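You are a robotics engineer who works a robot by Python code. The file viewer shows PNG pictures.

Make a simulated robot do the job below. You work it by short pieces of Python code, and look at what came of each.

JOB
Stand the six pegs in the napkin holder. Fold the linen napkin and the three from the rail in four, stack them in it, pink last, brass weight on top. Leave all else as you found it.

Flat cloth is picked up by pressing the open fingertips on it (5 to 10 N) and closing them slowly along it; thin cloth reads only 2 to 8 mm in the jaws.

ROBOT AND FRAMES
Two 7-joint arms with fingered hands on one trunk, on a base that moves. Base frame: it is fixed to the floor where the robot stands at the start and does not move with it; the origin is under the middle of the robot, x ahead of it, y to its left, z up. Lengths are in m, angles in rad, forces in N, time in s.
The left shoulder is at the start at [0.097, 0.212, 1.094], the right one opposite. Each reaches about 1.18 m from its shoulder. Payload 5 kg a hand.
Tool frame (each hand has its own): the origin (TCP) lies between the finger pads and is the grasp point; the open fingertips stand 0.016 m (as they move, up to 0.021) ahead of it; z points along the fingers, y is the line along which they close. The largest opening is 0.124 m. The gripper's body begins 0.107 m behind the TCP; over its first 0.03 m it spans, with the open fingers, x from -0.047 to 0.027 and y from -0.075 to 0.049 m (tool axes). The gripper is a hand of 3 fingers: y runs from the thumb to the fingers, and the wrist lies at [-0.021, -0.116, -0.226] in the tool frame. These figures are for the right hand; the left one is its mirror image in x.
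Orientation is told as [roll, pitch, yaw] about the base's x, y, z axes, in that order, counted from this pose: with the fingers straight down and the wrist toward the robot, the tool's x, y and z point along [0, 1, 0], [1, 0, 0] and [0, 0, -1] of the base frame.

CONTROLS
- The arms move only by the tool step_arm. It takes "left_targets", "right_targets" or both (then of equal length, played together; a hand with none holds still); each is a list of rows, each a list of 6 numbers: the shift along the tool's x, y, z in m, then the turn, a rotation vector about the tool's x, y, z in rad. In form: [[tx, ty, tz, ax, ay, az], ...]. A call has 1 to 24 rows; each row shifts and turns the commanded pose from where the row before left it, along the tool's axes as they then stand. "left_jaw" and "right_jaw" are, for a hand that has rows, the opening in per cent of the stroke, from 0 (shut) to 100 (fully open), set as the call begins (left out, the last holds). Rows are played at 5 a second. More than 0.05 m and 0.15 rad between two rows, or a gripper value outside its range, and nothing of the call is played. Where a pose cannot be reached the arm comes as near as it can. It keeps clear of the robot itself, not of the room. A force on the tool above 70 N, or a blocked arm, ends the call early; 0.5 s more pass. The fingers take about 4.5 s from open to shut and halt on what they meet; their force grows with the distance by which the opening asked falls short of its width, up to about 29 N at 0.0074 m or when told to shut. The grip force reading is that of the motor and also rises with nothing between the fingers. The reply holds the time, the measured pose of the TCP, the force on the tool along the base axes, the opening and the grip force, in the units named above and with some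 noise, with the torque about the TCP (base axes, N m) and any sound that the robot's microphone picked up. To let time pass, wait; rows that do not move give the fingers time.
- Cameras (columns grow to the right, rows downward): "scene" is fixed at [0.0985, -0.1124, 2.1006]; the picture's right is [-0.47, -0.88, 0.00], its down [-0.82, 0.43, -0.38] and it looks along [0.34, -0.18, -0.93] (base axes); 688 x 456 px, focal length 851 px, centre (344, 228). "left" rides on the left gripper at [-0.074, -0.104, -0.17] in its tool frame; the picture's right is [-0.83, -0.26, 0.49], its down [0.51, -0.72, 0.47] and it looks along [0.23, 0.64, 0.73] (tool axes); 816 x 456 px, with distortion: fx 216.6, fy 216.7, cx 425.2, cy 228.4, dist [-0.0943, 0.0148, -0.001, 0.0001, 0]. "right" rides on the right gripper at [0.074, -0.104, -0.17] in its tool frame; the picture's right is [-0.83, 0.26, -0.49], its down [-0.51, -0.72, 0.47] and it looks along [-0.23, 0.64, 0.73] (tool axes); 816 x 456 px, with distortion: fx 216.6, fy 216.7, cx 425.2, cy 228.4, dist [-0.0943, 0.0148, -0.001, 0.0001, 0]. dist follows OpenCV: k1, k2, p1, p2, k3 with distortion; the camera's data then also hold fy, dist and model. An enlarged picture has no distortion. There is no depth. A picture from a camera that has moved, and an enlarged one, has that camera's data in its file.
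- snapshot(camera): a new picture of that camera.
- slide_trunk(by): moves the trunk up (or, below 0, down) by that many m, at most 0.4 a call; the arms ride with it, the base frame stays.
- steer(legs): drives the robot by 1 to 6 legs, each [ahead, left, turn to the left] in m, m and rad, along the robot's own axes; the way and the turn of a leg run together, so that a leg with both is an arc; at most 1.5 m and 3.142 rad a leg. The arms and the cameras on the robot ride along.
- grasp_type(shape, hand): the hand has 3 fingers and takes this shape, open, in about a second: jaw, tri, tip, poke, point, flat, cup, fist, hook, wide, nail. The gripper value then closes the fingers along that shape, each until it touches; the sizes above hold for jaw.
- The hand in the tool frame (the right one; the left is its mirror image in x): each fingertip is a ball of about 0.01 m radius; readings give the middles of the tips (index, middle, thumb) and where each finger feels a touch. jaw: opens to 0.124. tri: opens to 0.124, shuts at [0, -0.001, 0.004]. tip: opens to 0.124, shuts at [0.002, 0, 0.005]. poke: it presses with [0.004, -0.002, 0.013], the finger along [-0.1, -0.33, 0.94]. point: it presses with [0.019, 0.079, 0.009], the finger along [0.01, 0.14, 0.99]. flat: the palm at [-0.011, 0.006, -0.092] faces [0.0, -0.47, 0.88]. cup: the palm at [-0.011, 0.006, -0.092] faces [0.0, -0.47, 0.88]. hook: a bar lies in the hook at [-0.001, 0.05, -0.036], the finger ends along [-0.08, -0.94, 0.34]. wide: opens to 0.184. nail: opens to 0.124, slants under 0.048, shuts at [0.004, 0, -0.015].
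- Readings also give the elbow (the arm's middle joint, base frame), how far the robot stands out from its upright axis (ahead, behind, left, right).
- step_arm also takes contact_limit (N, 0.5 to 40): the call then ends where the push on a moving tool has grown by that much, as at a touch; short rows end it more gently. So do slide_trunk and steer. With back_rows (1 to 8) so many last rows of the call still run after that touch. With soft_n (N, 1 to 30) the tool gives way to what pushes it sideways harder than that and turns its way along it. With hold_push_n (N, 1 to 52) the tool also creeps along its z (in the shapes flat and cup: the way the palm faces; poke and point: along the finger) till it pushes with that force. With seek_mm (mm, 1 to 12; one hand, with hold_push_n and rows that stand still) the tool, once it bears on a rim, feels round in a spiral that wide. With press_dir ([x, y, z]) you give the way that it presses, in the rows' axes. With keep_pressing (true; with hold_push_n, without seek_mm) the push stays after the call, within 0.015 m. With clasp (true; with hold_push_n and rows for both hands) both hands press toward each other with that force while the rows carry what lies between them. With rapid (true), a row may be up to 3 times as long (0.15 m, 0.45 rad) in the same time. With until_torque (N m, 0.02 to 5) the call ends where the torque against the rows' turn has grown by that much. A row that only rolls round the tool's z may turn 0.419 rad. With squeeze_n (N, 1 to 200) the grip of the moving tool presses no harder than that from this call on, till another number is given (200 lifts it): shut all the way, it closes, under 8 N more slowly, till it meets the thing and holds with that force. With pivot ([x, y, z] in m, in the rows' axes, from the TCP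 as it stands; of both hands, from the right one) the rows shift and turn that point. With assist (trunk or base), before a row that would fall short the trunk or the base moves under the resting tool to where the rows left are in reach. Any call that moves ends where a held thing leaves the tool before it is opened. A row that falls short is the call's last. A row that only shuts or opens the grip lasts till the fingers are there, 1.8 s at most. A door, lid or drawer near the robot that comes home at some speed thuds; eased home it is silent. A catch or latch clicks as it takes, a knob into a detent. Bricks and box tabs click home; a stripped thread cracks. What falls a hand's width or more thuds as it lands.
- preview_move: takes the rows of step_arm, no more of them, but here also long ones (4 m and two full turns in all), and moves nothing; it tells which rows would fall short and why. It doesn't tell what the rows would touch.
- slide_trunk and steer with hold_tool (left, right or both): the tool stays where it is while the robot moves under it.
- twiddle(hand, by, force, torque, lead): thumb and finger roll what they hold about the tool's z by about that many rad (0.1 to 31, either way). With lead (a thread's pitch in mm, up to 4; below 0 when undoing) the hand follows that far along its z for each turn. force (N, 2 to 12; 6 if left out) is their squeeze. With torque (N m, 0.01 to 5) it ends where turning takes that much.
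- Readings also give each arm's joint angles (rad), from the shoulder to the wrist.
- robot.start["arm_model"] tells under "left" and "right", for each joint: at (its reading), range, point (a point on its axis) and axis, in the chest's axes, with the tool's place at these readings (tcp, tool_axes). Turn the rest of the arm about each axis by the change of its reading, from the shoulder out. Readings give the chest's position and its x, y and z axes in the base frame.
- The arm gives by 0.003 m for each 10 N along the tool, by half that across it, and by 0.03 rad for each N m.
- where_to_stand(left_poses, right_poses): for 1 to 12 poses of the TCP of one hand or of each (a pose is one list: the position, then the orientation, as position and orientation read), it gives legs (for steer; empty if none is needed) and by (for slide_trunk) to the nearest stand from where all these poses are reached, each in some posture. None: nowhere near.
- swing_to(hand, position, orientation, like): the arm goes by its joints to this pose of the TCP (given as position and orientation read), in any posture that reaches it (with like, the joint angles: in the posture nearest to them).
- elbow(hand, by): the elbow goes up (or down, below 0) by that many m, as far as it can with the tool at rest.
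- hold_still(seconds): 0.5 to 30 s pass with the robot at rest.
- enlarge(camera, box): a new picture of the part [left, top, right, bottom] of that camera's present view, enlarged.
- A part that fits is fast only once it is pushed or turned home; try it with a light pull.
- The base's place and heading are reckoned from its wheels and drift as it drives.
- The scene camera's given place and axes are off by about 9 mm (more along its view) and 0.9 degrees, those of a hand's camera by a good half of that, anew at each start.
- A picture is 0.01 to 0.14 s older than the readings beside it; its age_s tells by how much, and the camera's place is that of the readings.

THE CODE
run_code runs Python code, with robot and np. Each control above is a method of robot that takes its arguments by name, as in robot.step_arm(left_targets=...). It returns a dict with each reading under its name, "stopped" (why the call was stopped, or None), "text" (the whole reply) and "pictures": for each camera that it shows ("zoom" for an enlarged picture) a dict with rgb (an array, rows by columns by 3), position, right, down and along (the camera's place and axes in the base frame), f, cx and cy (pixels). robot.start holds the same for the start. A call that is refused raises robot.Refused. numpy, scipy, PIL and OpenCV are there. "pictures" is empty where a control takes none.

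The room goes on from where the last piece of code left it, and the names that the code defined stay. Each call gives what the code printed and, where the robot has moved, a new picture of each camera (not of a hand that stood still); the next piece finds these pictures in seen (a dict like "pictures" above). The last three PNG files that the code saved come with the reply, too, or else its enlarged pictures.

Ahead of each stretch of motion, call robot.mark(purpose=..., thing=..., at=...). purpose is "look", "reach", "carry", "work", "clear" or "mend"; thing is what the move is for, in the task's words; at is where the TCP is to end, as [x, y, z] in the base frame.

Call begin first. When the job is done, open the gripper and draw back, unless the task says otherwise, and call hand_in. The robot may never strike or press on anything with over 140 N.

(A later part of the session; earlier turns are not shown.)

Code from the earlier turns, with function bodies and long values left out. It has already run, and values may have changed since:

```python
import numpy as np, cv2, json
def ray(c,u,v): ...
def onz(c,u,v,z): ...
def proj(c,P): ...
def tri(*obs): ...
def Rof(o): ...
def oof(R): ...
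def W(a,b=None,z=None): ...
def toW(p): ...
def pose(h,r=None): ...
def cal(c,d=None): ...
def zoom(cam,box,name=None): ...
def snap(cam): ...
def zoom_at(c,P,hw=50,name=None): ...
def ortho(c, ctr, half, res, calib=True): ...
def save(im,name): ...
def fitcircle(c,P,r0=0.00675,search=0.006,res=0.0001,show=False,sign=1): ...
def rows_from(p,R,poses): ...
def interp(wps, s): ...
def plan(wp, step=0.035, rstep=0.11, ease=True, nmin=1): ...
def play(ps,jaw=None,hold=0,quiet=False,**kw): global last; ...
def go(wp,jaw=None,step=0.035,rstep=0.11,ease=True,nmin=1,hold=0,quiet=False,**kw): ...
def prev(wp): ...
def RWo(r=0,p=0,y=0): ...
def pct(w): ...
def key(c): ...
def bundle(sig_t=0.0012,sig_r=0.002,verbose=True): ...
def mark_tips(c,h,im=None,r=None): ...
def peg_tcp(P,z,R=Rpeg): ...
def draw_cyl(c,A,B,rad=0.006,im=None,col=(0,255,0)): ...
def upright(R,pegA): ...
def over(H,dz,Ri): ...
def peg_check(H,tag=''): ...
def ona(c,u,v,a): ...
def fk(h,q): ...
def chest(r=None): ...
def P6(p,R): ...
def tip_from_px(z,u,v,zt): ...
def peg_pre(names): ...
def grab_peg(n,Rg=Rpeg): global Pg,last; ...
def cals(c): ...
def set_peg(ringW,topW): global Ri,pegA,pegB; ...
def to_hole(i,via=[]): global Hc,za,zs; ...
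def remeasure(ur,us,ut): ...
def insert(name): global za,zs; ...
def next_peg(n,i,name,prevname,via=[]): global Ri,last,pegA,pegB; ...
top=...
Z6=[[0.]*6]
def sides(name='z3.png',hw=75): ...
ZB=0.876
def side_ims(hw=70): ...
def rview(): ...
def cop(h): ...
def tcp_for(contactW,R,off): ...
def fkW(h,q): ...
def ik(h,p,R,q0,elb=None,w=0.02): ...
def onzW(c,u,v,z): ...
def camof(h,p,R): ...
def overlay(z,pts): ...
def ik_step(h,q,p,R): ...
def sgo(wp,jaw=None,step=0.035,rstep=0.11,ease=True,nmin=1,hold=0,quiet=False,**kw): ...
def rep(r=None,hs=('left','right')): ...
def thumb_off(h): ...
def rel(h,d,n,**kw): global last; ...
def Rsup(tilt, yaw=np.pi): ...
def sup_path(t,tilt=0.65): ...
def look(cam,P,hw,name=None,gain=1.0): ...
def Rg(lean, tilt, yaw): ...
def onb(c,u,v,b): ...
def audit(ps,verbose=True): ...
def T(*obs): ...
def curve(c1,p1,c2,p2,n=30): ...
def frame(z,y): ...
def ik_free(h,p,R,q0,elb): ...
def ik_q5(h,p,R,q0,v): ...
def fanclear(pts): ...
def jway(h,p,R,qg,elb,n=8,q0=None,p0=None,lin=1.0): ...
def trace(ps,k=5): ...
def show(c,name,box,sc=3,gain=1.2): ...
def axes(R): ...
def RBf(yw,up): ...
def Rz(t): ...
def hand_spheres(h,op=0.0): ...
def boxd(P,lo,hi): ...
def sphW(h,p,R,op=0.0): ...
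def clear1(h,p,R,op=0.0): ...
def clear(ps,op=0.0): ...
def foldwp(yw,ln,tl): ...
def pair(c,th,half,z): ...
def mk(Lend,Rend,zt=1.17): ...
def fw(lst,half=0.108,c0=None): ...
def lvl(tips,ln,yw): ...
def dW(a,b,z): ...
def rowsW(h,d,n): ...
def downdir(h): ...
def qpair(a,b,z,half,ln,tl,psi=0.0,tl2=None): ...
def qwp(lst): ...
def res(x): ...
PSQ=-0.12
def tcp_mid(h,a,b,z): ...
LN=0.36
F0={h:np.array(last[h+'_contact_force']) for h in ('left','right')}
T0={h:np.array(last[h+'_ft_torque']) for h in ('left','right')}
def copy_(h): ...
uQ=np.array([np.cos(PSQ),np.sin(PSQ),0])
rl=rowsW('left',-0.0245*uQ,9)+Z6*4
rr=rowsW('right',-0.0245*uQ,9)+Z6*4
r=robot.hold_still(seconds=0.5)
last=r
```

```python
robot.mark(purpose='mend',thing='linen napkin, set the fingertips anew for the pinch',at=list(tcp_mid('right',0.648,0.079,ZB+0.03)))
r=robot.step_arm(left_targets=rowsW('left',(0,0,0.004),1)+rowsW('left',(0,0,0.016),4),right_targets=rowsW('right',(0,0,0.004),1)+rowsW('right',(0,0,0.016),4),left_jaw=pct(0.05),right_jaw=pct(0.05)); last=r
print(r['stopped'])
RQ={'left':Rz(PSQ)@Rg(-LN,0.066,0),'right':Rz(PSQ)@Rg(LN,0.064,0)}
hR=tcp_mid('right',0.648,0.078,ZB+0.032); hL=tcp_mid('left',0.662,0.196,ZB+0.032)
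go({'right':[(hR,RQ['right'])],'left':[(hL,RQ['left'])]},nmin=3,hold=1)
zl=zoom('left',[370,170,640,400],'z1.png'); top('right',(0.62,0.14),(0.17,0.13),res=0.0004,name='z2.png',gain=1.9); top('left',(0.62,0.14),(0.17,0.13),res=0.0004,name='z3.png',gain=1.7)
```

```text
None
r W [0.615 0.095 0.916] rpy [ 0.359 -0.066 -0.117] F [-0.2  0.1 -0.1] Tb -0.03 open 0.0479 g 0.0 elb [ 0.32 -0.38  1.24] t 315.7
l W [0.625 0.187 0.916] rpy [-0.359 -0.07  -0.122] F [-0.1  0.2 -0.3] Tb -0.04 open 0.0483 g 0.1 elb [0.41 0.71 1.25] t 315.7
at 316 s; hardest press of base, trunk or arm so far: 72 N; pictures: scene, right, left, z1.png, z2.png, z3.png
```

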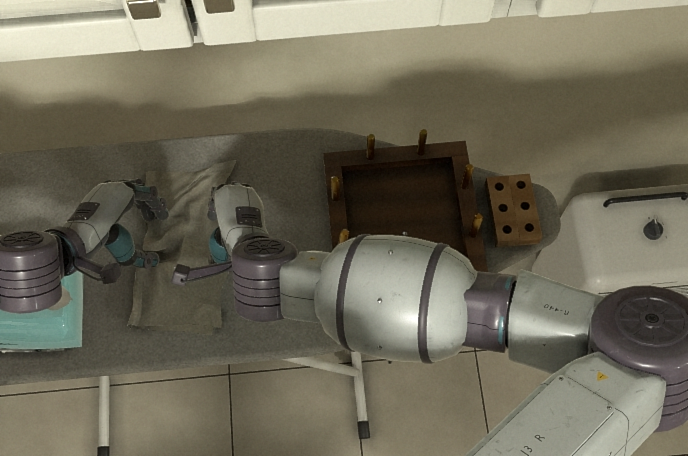

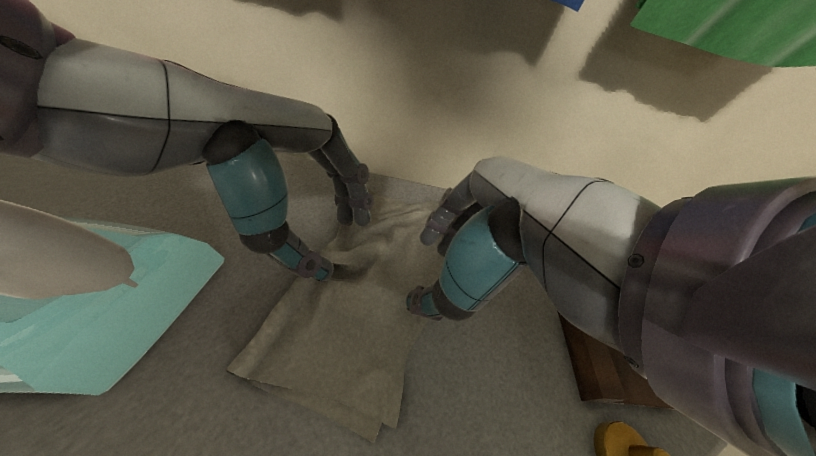

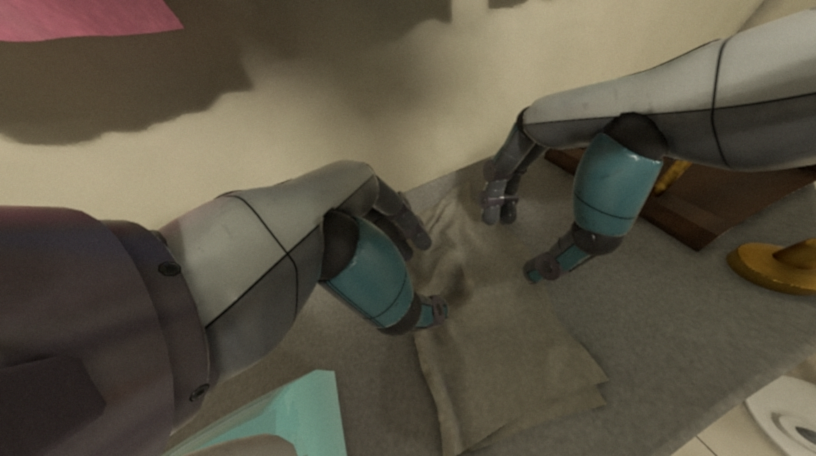

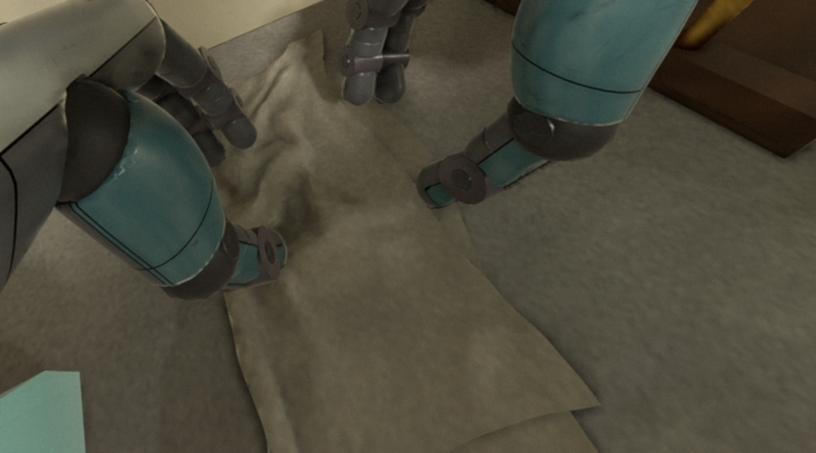

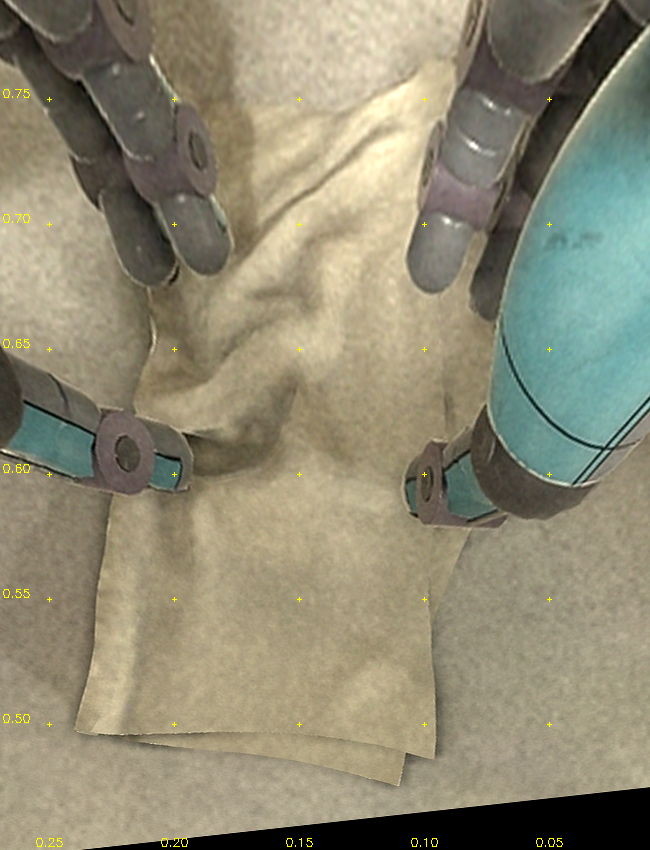

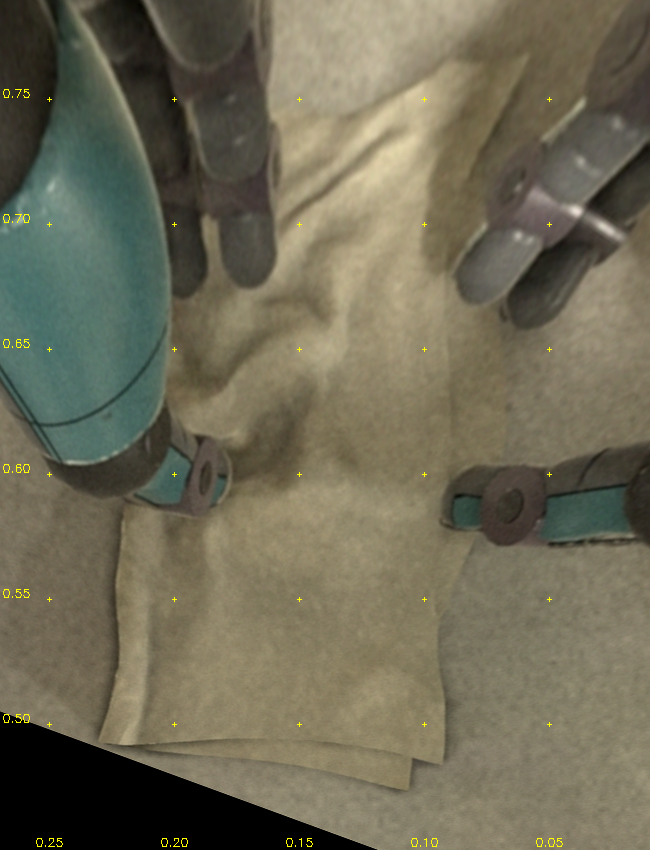

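```python
HH=('left','right')
def zero_():
    global F0,T0
    F0={h:np.array(last[h+'_contact_force']) for h in HH}; T0={h:np.array(last[h+'_ft_torque']) for h in HH}
def st():
    for h in ('right','left'):
        F,c=copy_(h); print('  ',h[0],np.round(toW(pose(h)[0]),4),F,c,'open %.4f g %.1f'%(last[h+'_opening'],last[h+'_gripper_force']),end=' |')
    print(last['stopped'])
def balrot(h,u):
    F,c=copy_(h); s=float(np.clip((c[0]*u[0]+c[1]*u[1])/(0.5*last[h+'_opening']+0.01),-1,1))
    return -0.007*s if F[2]>2.5 else 0.0
def pstep(u,dop,hands=HH,push=8,hoff=0.0046):
    global last
    kw={}
    for h in hands:
        op=last[h+'_opening']; gap=op+0.02
        rot=balrot(h,u)-(hoff/(gap-dop)-hoff/gap)
        rows=[list(x) for x in rowsW(h,-0.5*dop*u,2)]
        for x in rows: x[3]=float(rot/2)
        kw[h+'_targets']=rows+Z6
        if dop>0: kw[h+'_jaw']=pct(op-dop)
    last=robot.step_arm(hold_push_n=push,**kw); st()
robot.mark(purpose='work',thing='linen napkin, pinch up the middle line',at=list(tcp_mid('right',0.624,0.081,ZB+0.012)))
go({'right':[(tcp_mid('right',0.648,0.077,ZB+0.0165),RQ['right'])],'left':[(tcp_mid('left',0.662,0.198,ZB+0.0165),RQ['left'])]},nmin=3)
zero_()
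last=robot.step_arm(left_targets=Z6*5,right_targets=Z6*5,hold_push_n=8); st()
pstep(uQ,0.0)
for i in range(2): pstep(uQ,0.007)
zl=zoom('left',[390,180,580,320],'z1.png'); zr=zoom('right',[280,180,470,320],'z2.png'); top('scene',(0.62,0.14),(0.17,0.13),res=0.0004,name='z3.png',gain=1.6)
```

```text
r W [0.614 0.095 0.901] rpy [ 0.36  -0.065 -0.126] F [-0.   0.3  0.1] Tb 0.00 open 0.0479 g 0.2 elb [ 0.32 -0.38  1.23] t 316.7
l W [0.625 0.189 0.901] rpy [-0.359 -0.063 -0.122] F [ 0.1  0.3 -0.1] Tb -0.02 open 0.0483 g 0.1 elb [0.41 0.71 1.24] t 316.7
   r [0.614 0.097 0.896] [-1.4 -3.   9.3] [-0.011  0.003] open 0.0506 g 0.0 |   l [0.624 0.186 0.897] [0.7 2.7 9.9] [0.003 0.012] open 0.0500 g 0.0 |None
   r [0.614 0.097 0.896] [-0.7 -2.7  6.1] [-0.006  0.007] open 0.0508 g 0.1 |   l [0.625 0.186 0.897] [0.1 1.7 6.5] [0.03  0.014] open 0.0504 g 0.2 |None
   r [0.613 0.098 0.895] [ 0.6 -1.6  2.7] [0.04  0.031] open 0.0250 g 4.4 |   l [0.622 0.185 0.897] [-0.3 -0.2  2.6] [0.004 0.028] open 0.0439 g 0.0 |stopped in row 3 (left hand): the held thing left the tool; the commanded pose is now the measured one
   r [0.612 0.1   0.894] [ 0.6 -0.6  0.8] [0.056 0.073] open 0.0120 g 20.5 |   l [0.622 0.184 0.897] [-0.3  0.3  4.9] [0.007 0.012] open 0.0342 g 0.0 |stopped in row 3 (left hand): the held thing left the tool; the commanded pose is now the measured one
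at 321 s; hardest press of base, trunk or arm so far: 72 N; pictures: scene, right, left, z1.png, z2.png, z3.png
```

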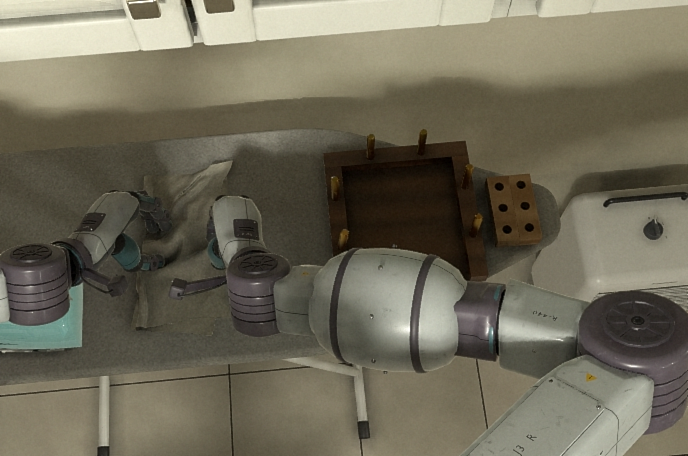

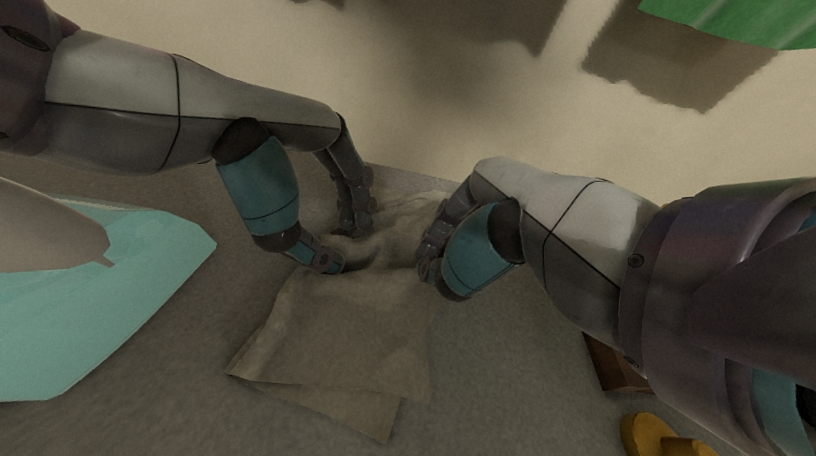

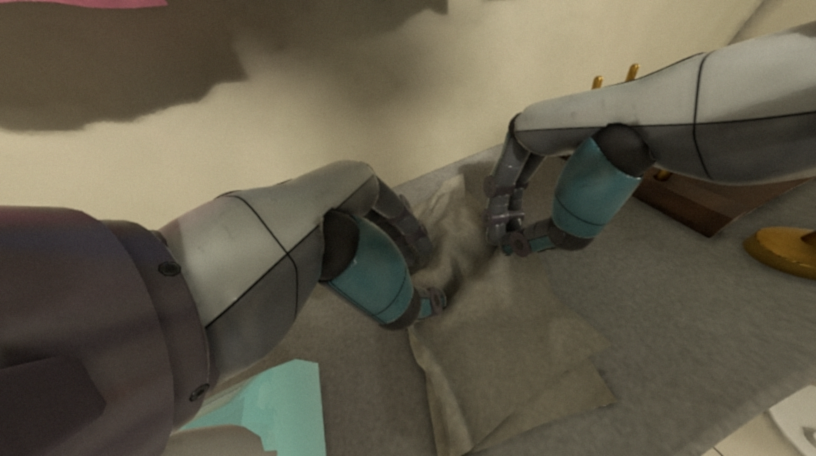

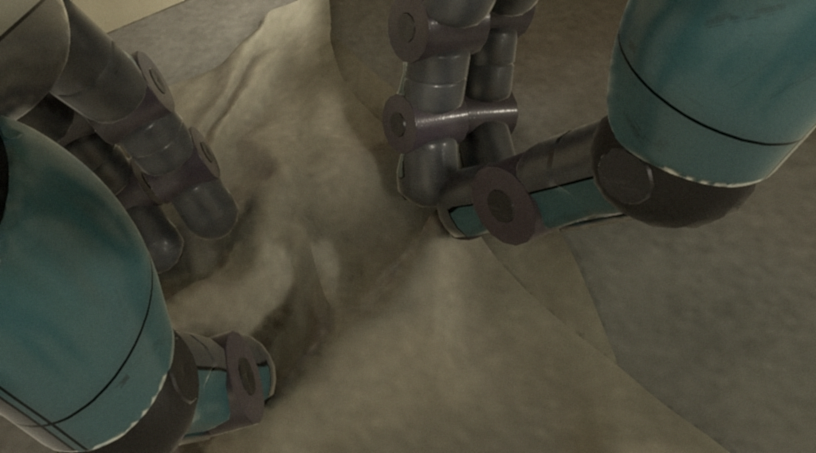

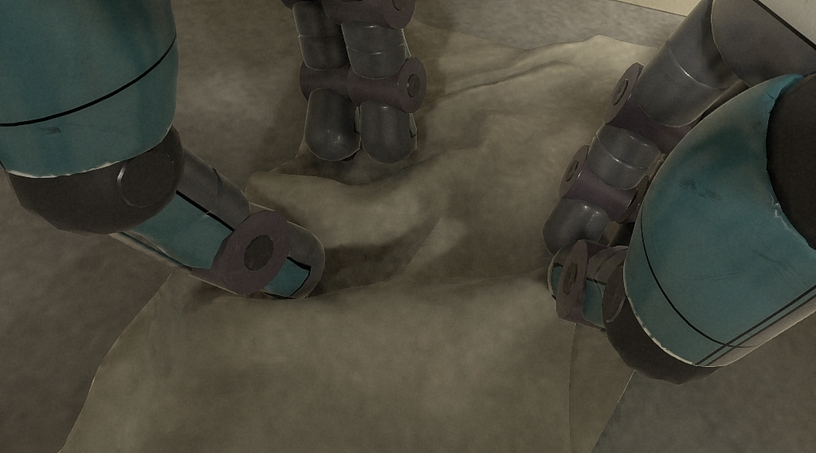

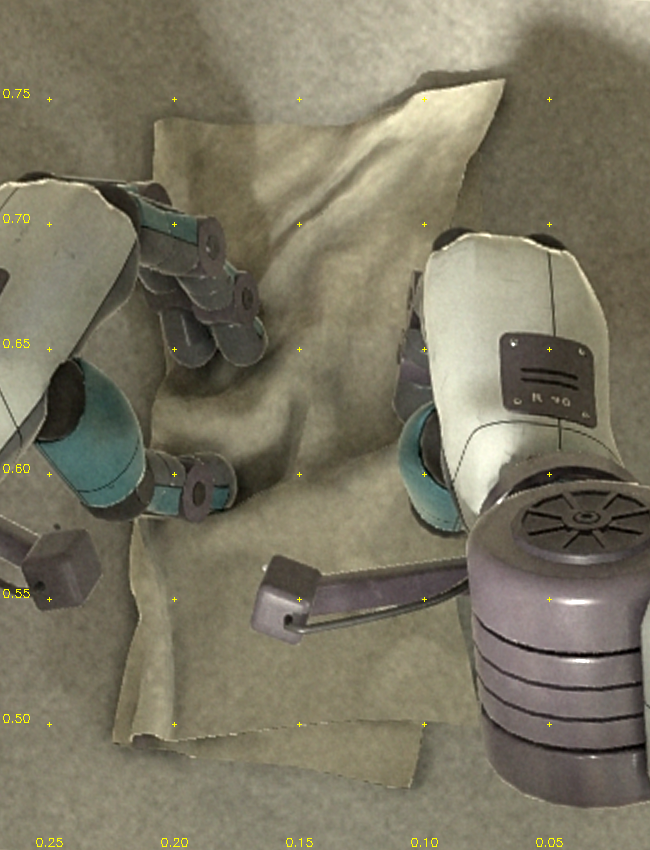

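```python
print(last['text'][:1400])
print(pct(0.05),pct(0.0438),pct(0.018))
zs=zoom('scene',[100,150,260,340],'z1.png'); top('left',(0.62,0.14),(0.17,0.13),res=0.0004,name='z2.png',gain=1.8)
zl=zoom('left',[470,200,560,290],'z3.png')
```

```text
clock: 321.1
left_position: [0.644, -0.0742, 0.8971]
left_orientation: [-0.356, -0.089, -0.522]
left_contact_force: [0.0, 0.6, 4.8]
left_ft_torque: [0.0, -0.05, -0.04]
left_opening: 0.0342
left_gripper_force: 0.0
left_shape: jaw
left_fingertips: [[-0.0085, 0.0264, 0.0047], [0.0154, 0.0277, 0.0053], [-0.0007, -0.0278, 0.0036]]
left_touch: [-, [0.0208, 0.0247, 0.0162], [0.008, -0.0297, 0.0152]]
left_joint angles: [1.477, 0.716, -1.829, 2.051, 0.318, -0.902, 1.81]
left_elbow: [0.6539, 0.4909, 1.229]
right_position: [0.6018, -0.1482, 0.8939]
right_orientation: [0.354, -0.095, -0.536]
right_contact_force: [0.4, -0.5, 0.9]
right_ft_torque: [-0.04, -0.04, 0.02]
right_opening: 0.012
right_gripper_force: 20.5
right_shape: jaw
right_fingertips: [[0.0081, 0.0116, 0.0025], [-0.0155, 0.01, 0.0019], [0.0008, -0.0031, -0.0011]]
right_touch: [-, [-0.0209, 0.0049, 0.0118], -]
right_joint angles: [1.335, 0.967, -1.714, 2.164, 0.222, -1.0, 1.888]
right_elbow: [0.1472, -0.4719, 1.2189]
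left joints allow a turn about the tool's z of: [6.109, -1.92]
right joints allow a turn about the tool's z of: [1.745, -5.934]
trunk travel left (down, up): [-0.539, 0.025]
robot x, y, heading: [0.1023, 0.1818, -0.4]
stands out: [0.68, 0.26, 0.58, 0.67]
chest position: [0.1078, 0.1793, 1.3606]
chest axes: [[0.8999, -0.3785, -0.2165], [0.3877, 0.9218, 0.0], [0.1995, -0.084, 0.9763]]
hardest press of base, trunk or a
40.32258064516129 35.32258064516129 14.516129032258064
at 321 s; hardest press of base, trunk or arm so far: 72 N; pictures: z1.png, z2.png, z3.png
```

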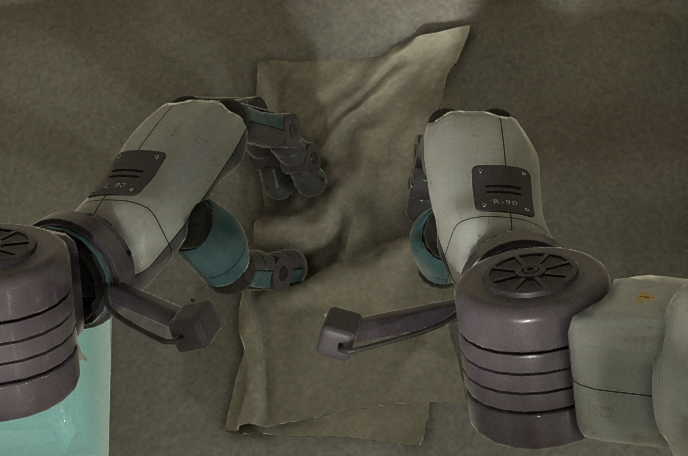

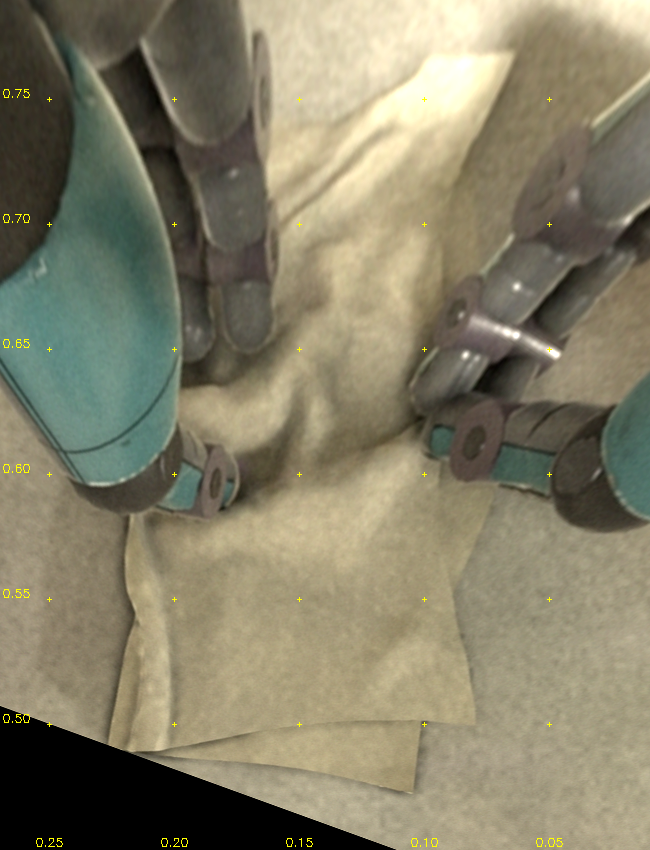

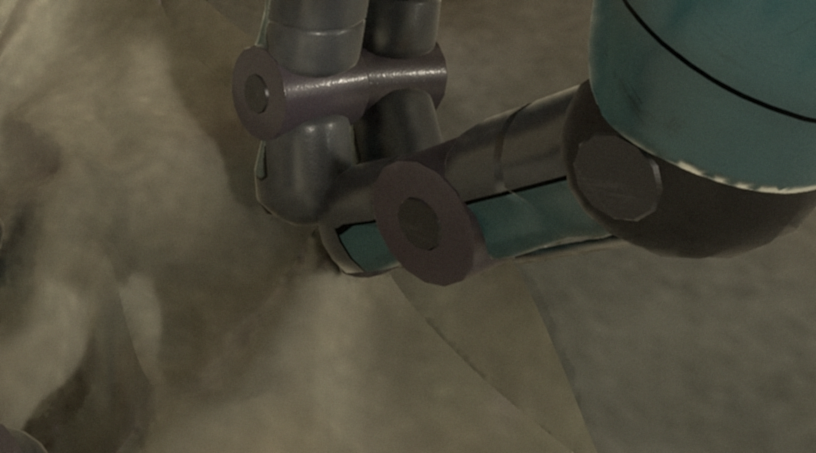

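```python
robot.mark(purpose='clear',thing='linen napkin, right hand off the cloth',at=list(W(0.60,0.05,1.0)))
last=robot.step_arm(right_targets=rowsW('right',(0,0,0.003),2)+rowsW('right',(0,-0.005,0.02),3),right_jaw=pct(0.05)); print(last['stopped'])
sgo({'right':[(W(0.605,0.065,0.97),Rg(0.5,0.05,-0.05)),(W(0.60,0.04,1.02),Rg(0.75,0.0,0.0))]},nmin=5)
robot.mark(purpose='work',thing='linen napkin, pinch up the middle of the fold',at=list(pose('left')[0]+dW(-0.012,0,0)))
for i in range(2): pstep(uQ,0.008,hands=('left',))
zl=zoom('left',[370,200,520,330],'z1.png'); zr=zoom('right',[330,200,480,330],'z2.png'); top('scene',(0.62,0.14),(0.17,0.13),res=0.0004,name='z3.png',gain=1.6)
```

```text
None
audit right fan 0.033 cab 0.195 limit 0.30 elbow end [ 0.21 -0.45  1.31] q [ 1.52  1.28 -1.72  2.18  0.78 -0.39  1.58]
r W [0.6  0.04 1.02] rpy [ 0.749  0.002 -0.002] F [-0.5  0.2  0. ] Tb -0.06 open 0.0506 g 0.1 elb [ 0.21 -0.45  1.3 ] t 325.0
  | left_touch: [-, -, [0.0075, -0.0321, 0.0147]]
   r [0.601 0.04  1.02 ] [-0.5 -0.1 -0.2] [-0.411 -0.056] open 0.0506 g 0.1 |   l [0.617 0.185 0.895] [1.1 0.7 5.7] [0.018 0.009] open 0.0202 g 0.0 |None
   r [0.601 0.04  1.019] [-0.6 -0.1 -0.1] [-0.749 -0.08 ] open 0.0506 g 0.1 |   l [0.615 0.184 0.895] [ 2.8 -0.7  6.1] [0.009 0.015] open 0.0126 g 10.1 |None
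at 327 s; hardest press of base, trunk or arm so far: 72 N; pictures: scene, right, left, z1.png, z2.png, z3.png
```

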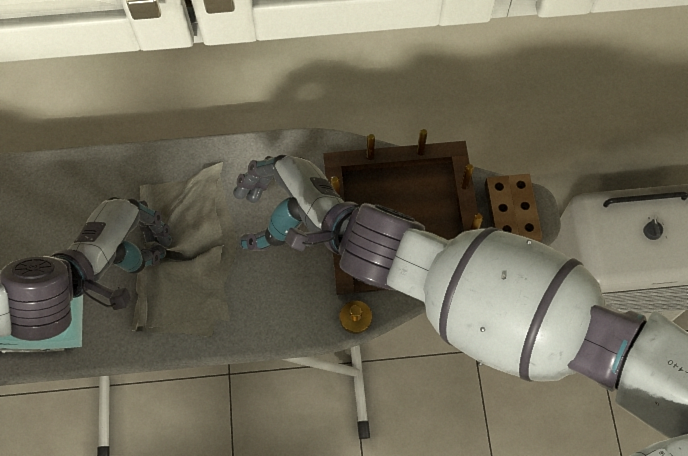

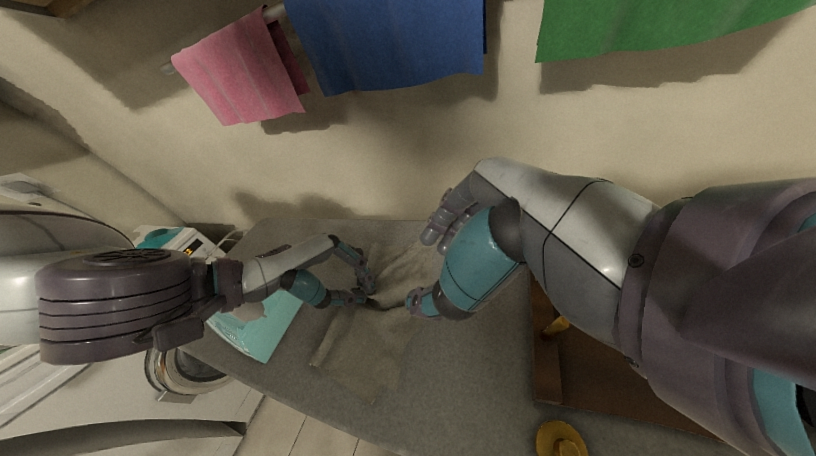

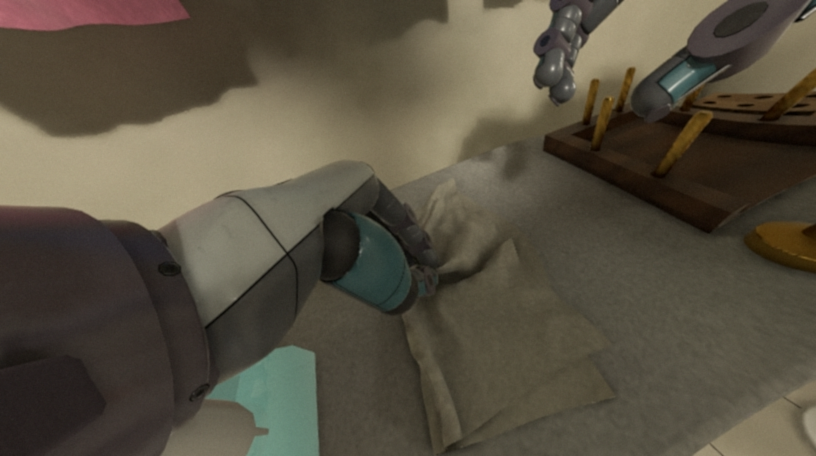

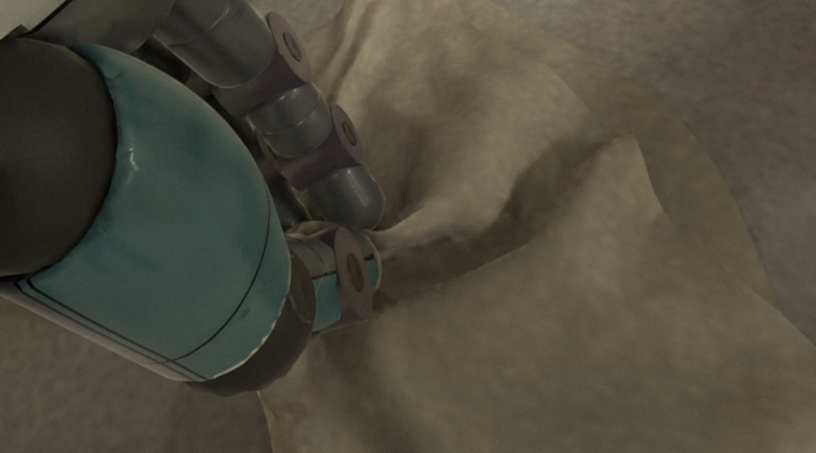

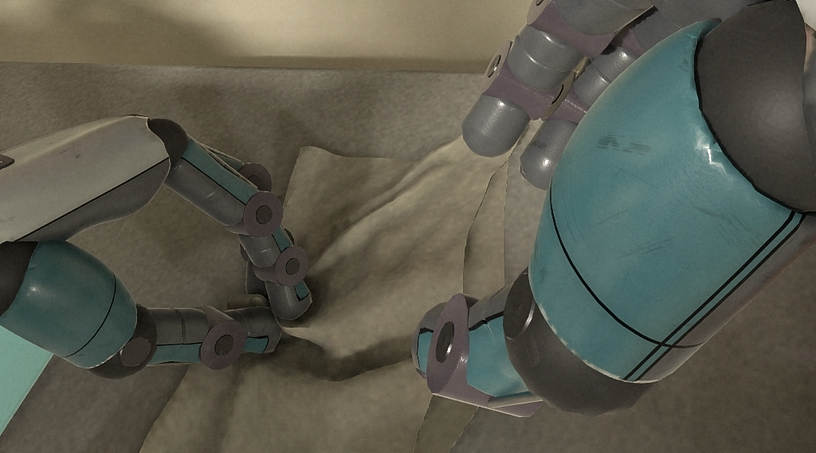

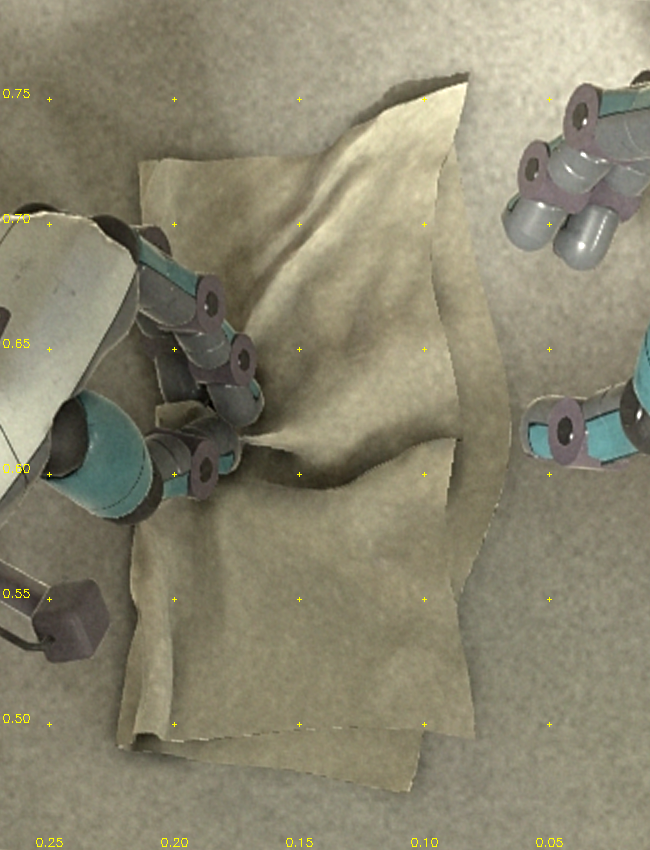

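```python
last=robot.step_arm(left_targets=Z6*4,left_jaw=0,hold_push_n=6); st()
robot.mark(purpose='work',thing='linen napkin, lift the middle of the fold',at=list(W(0.62,0.17,1.0)))
last=robot.step_arm(left_targets=rowsW('left',(0,0,0.008),2)+rowsW('left',(0.002,-0.006,0.034),4)+Z6); st()
print(last['left_fingertips'])
zl=zoom('left',[370,180,560,350],'z1.png'); zr=zoom('right',[300,200,480,360],'z2.png'); top('scene',(0.62,0.14),(0.17,0.13),res=0.0004,name='z3.png',gain=1.6)
```

```text
r [0.601 0.04  1.019] [-0.7 -0.1 -0.3] [-0.35  -0.062] open 0.0506 g 0.0 |   l [0.614 0.184 0.895] [ 2.8 -1.2  7.3] [0.007 0.017] open 0.0048 g 29.0 |None
   r [0.601 0.04  1.019] [-0.1 -0.2 -0.1] [-0.213 -0.113] open 0.0506 g 0.1 |   l [0.614 0.178 0.934] [-0.4 -0.1 -0.5] [-0.176  0.016] open 0.0034 g 13.1 |None
[[-0.0078, 0.0109, 0.0052], [0.0149, 0.01, 0.003], [-0.0001, -0.0053, 0.0025]]
at 331 s; hardest press of base, trunk or arm so far: 72 N; pictures: scene, left, z1.png, z2.png, z3.png
```

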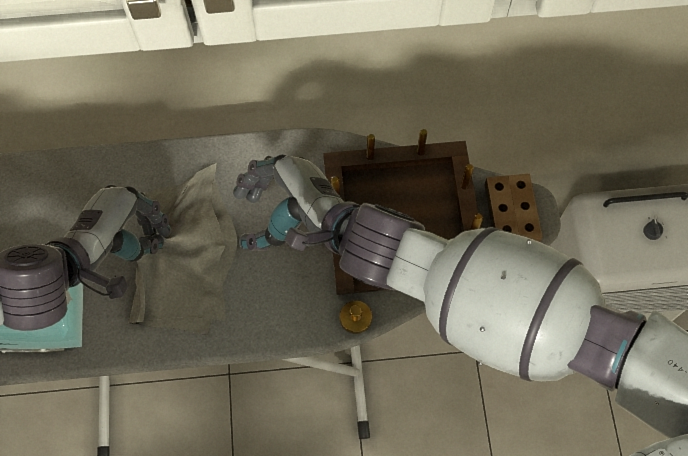

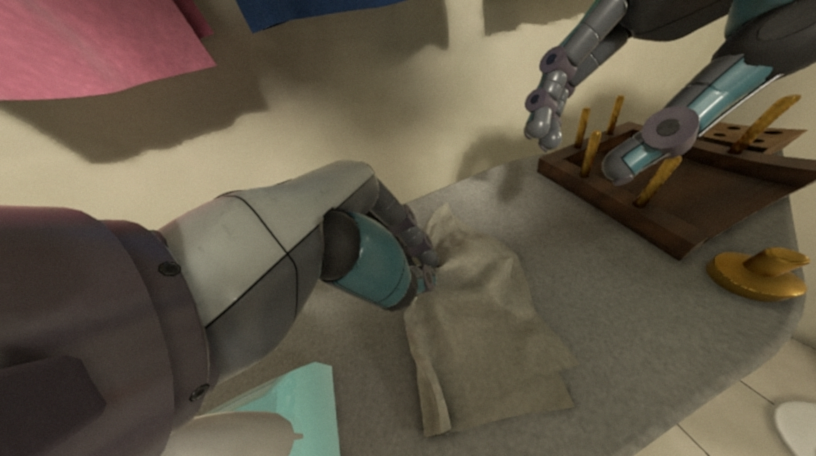

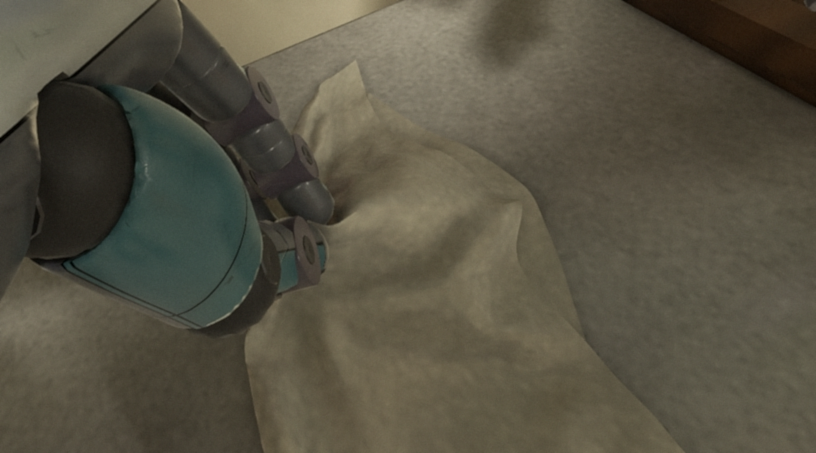

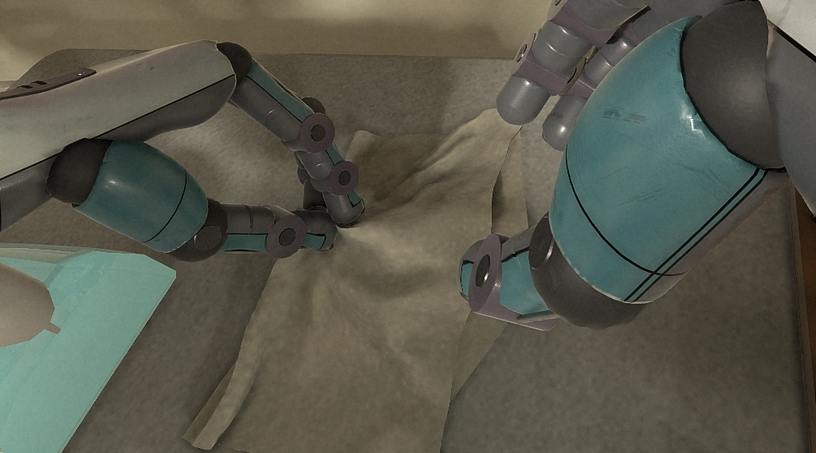

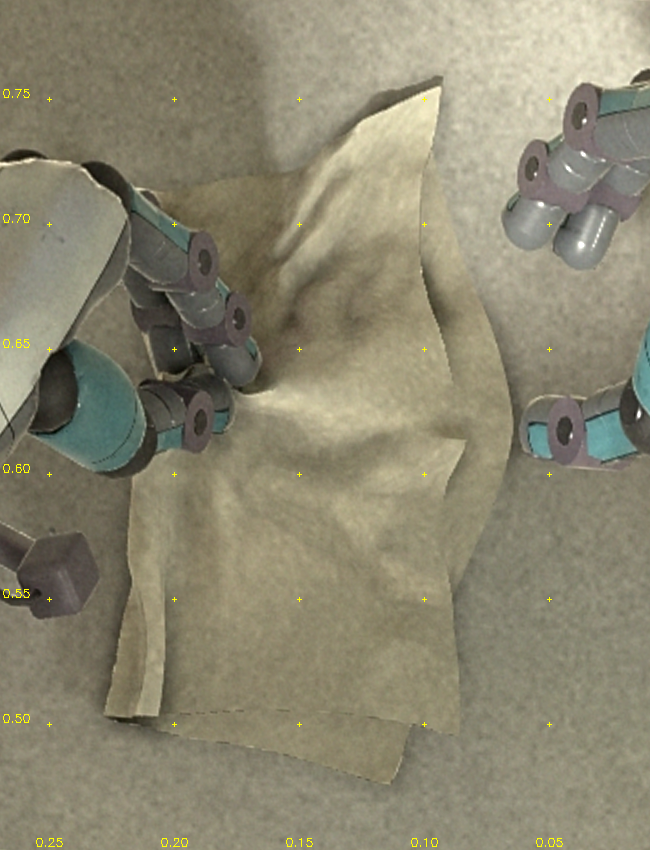

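```python
robot.mark(purpose='work',thing='linen napkin, lift the middle of the fold',at=list(W(0.615,0.165,1.06)))
sgo({'left':[(W(0.615,0.168,1.0),Rz(-0.05)@Rg(-0.25,0.05,0)),(W(0.615,0.165,1.06),Rg(-0.15,0.03,0))]},nmin=10,hold=1)
zl=zoom('left',[370,180,560,380],'z1.png'); zr=zoom('right',[280,140,480,380],'z2.png'); zs=zoom('scene',[90,140,290,330],'z3.png')
```

```text
audit left fan 0.690 cab 0.063 limit 0.34 elbow end [0.46 0.66 1.34] q [ 1.75  0.59 -1.73  2.17  0.75 -1.36  1.75]
l W [0.615 0.165 1.06 ] rpy [-0.15  -0.035 -0.002] F [-0.2  0.4 -0.3] Tb -0.06 open 0.0034 g 13.1 elb [0.46 0.66 1.33] t 333.1
at 334 s; hardest press of base, trunk or arm so far: 72 N; pictures: scene, left, z1.png, z2.png, z3.png
```

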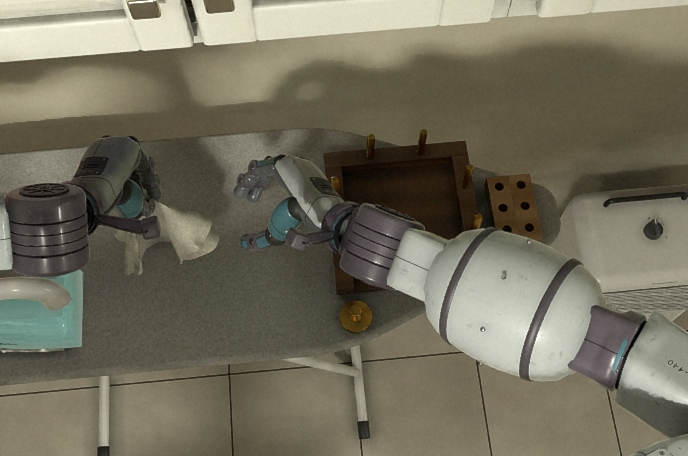

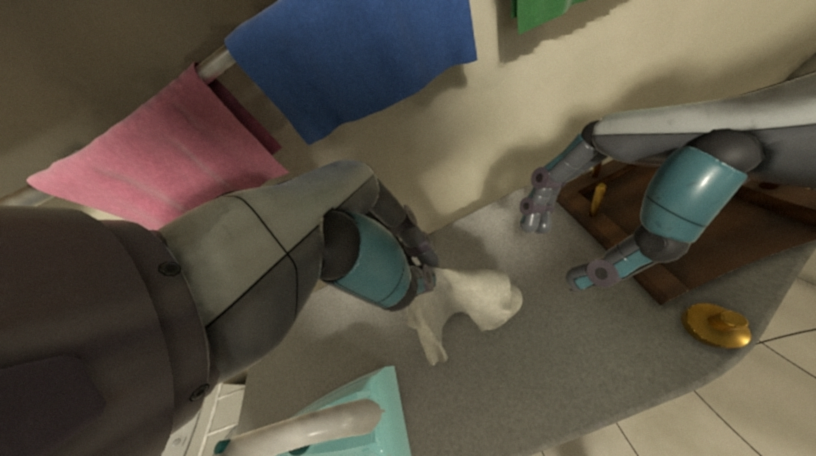

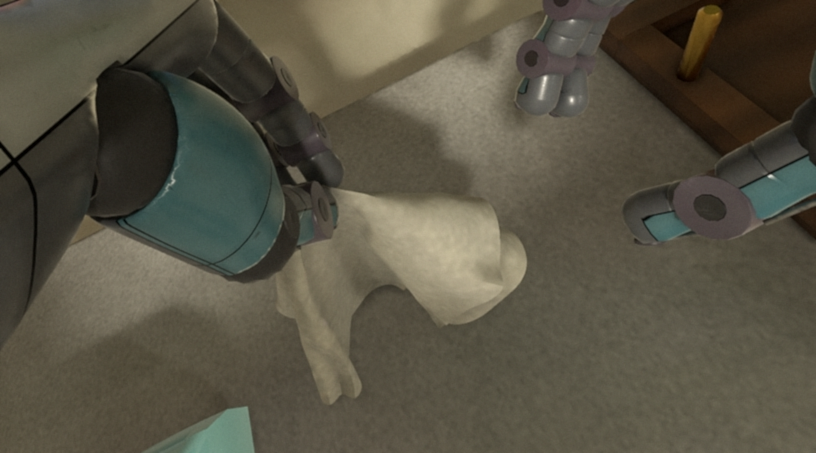

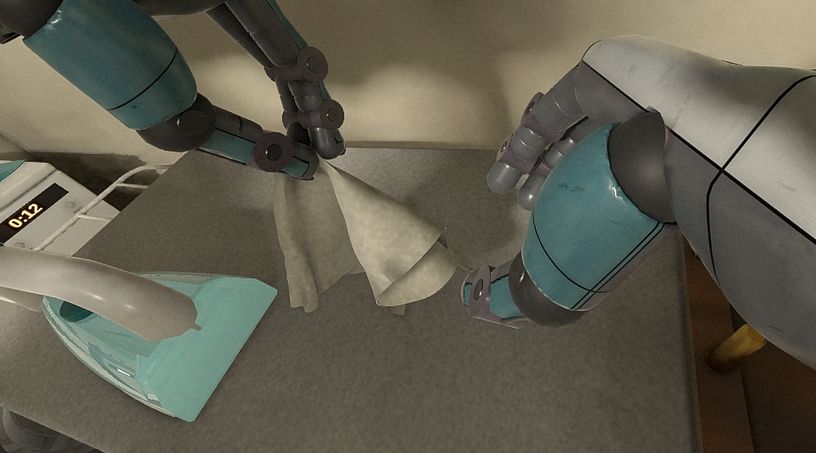

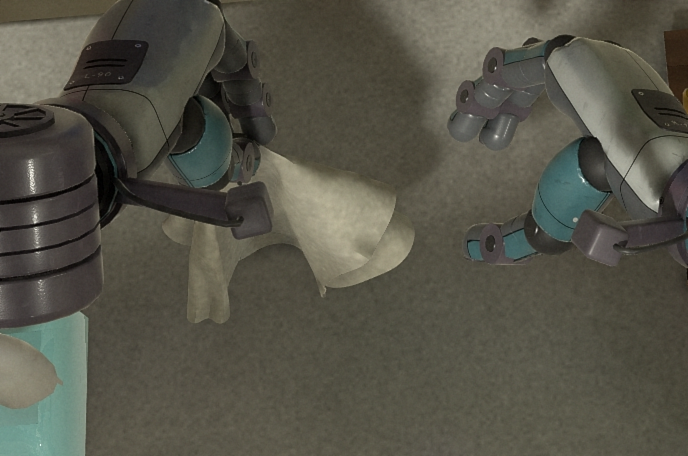

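```python
zl=zoom('left',[440,255,540,345],'z1.png'); zr=zoom('right',[335,210,435,330],'z2.png'); zs=zoom('scene',[145,190,235,275],'z3.png')
```

```text
at 334 s; hardest press of base, trunk or arm so far: 72 N; pictures: z1.png, z2.png, z3.png
```

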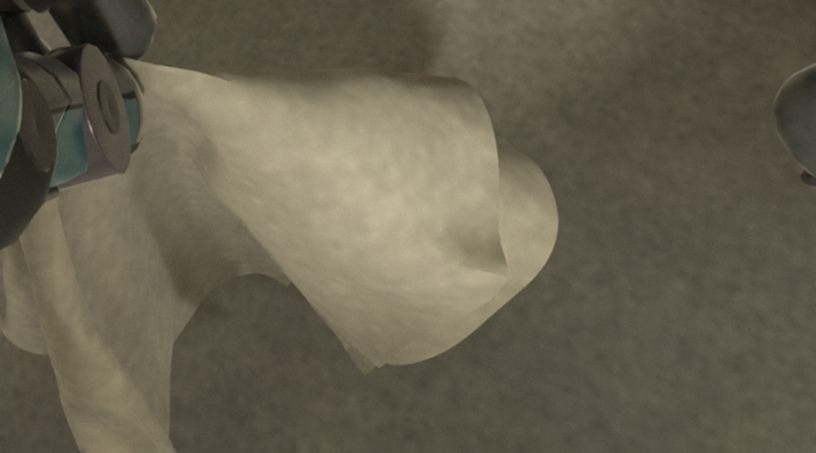

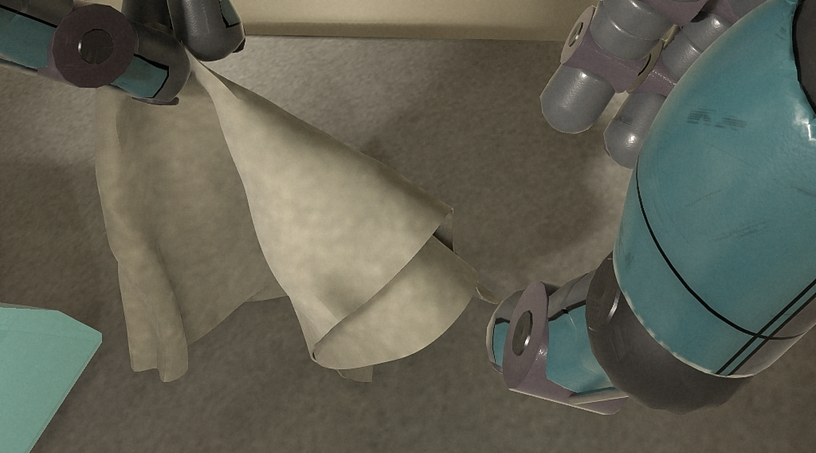

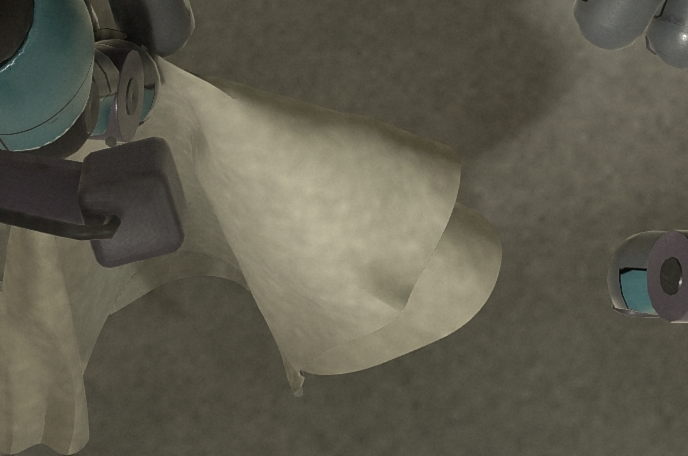

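```python
pO=toW(pose('left')[0])
top_s=[(455,150),(461,170),(455,205),(440,240),(420,278),(405,310),(380,330),(345,345)]
top_r=[(453,208),(445,220),(432,237),(410,262),(385,287),(355,308),(330,328),(314,348),(313,360)]
c=curve(zs,top_s,zr,top_r); print('top\n',np.c_[c,np.linalg.norm(c[:,:3]-pO,axis=1)])
bot_s=[(475,213),(497,235),(501,255),(492,290),(465,323),(420,349),(370,368),(320,375)]
bot_r=[(460,258),(476,273),(476,290),(462,315),(440,340),(410,357),(370,366),(330,368),(314,360)]
c=curve(zs,bot_s,zr,bot_r); print('bottom\n',np.c_[c,np.linalg.norm(c[:,:3]-pO,axis=1)])
print('crease',T((zs,405,310),(zl,506,275)))
print('near fold corner',T((zs,70,452),(zr,168,381)),'near hem corner',T((zs,298,396),(zr,371,381)))
```

```text
top
 [[0.611 0.089 0.994 0.    0.101]
 [0.603 0.086 1.    0.    0.1  ]
 [0.592 0.088 1.003 0.    0.099]
 [0.583 0.092 1.003 0.    0.099]
 [0.571 0.097 1.006 0.    0.098]
 [0.561 0.1   1.011 0.    0.098]
 [0.56  0.108 1.002 0.    0.099]
 [0.563 0.119 0.985 0.    0.102]]
bottom
 [[0.607 0.088 0.961 0.    0.126]
 [0.596 0.081 0.972 0.    0.123]
 [0.588 0.08  0.977 0.    0.122]
 [0.577 0.082 0.98  0.    0.122]
 [0.567 0.089 0.982 0.    0.119]
 [0.553 0.097 1.004 0.    0.108]
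 [0.56  0.114 0.979 0.001 0.111]
 [0.568 0.131 0.954 0.001 0.121]]
crease (array([0.57 , 0.104, 0.987]), [0.0008, 0.0008])
near fold corner (array([0.555, 0.199, 0.945]), [0.0011, 0.0011]) near hem corner (array([0.584, 0.147, 0.898]), [0.0013, 0.0013])
at 334 s; hardest press of base, trunk or arm so far: 72 N; pictures: none, as the robot has not moved
```

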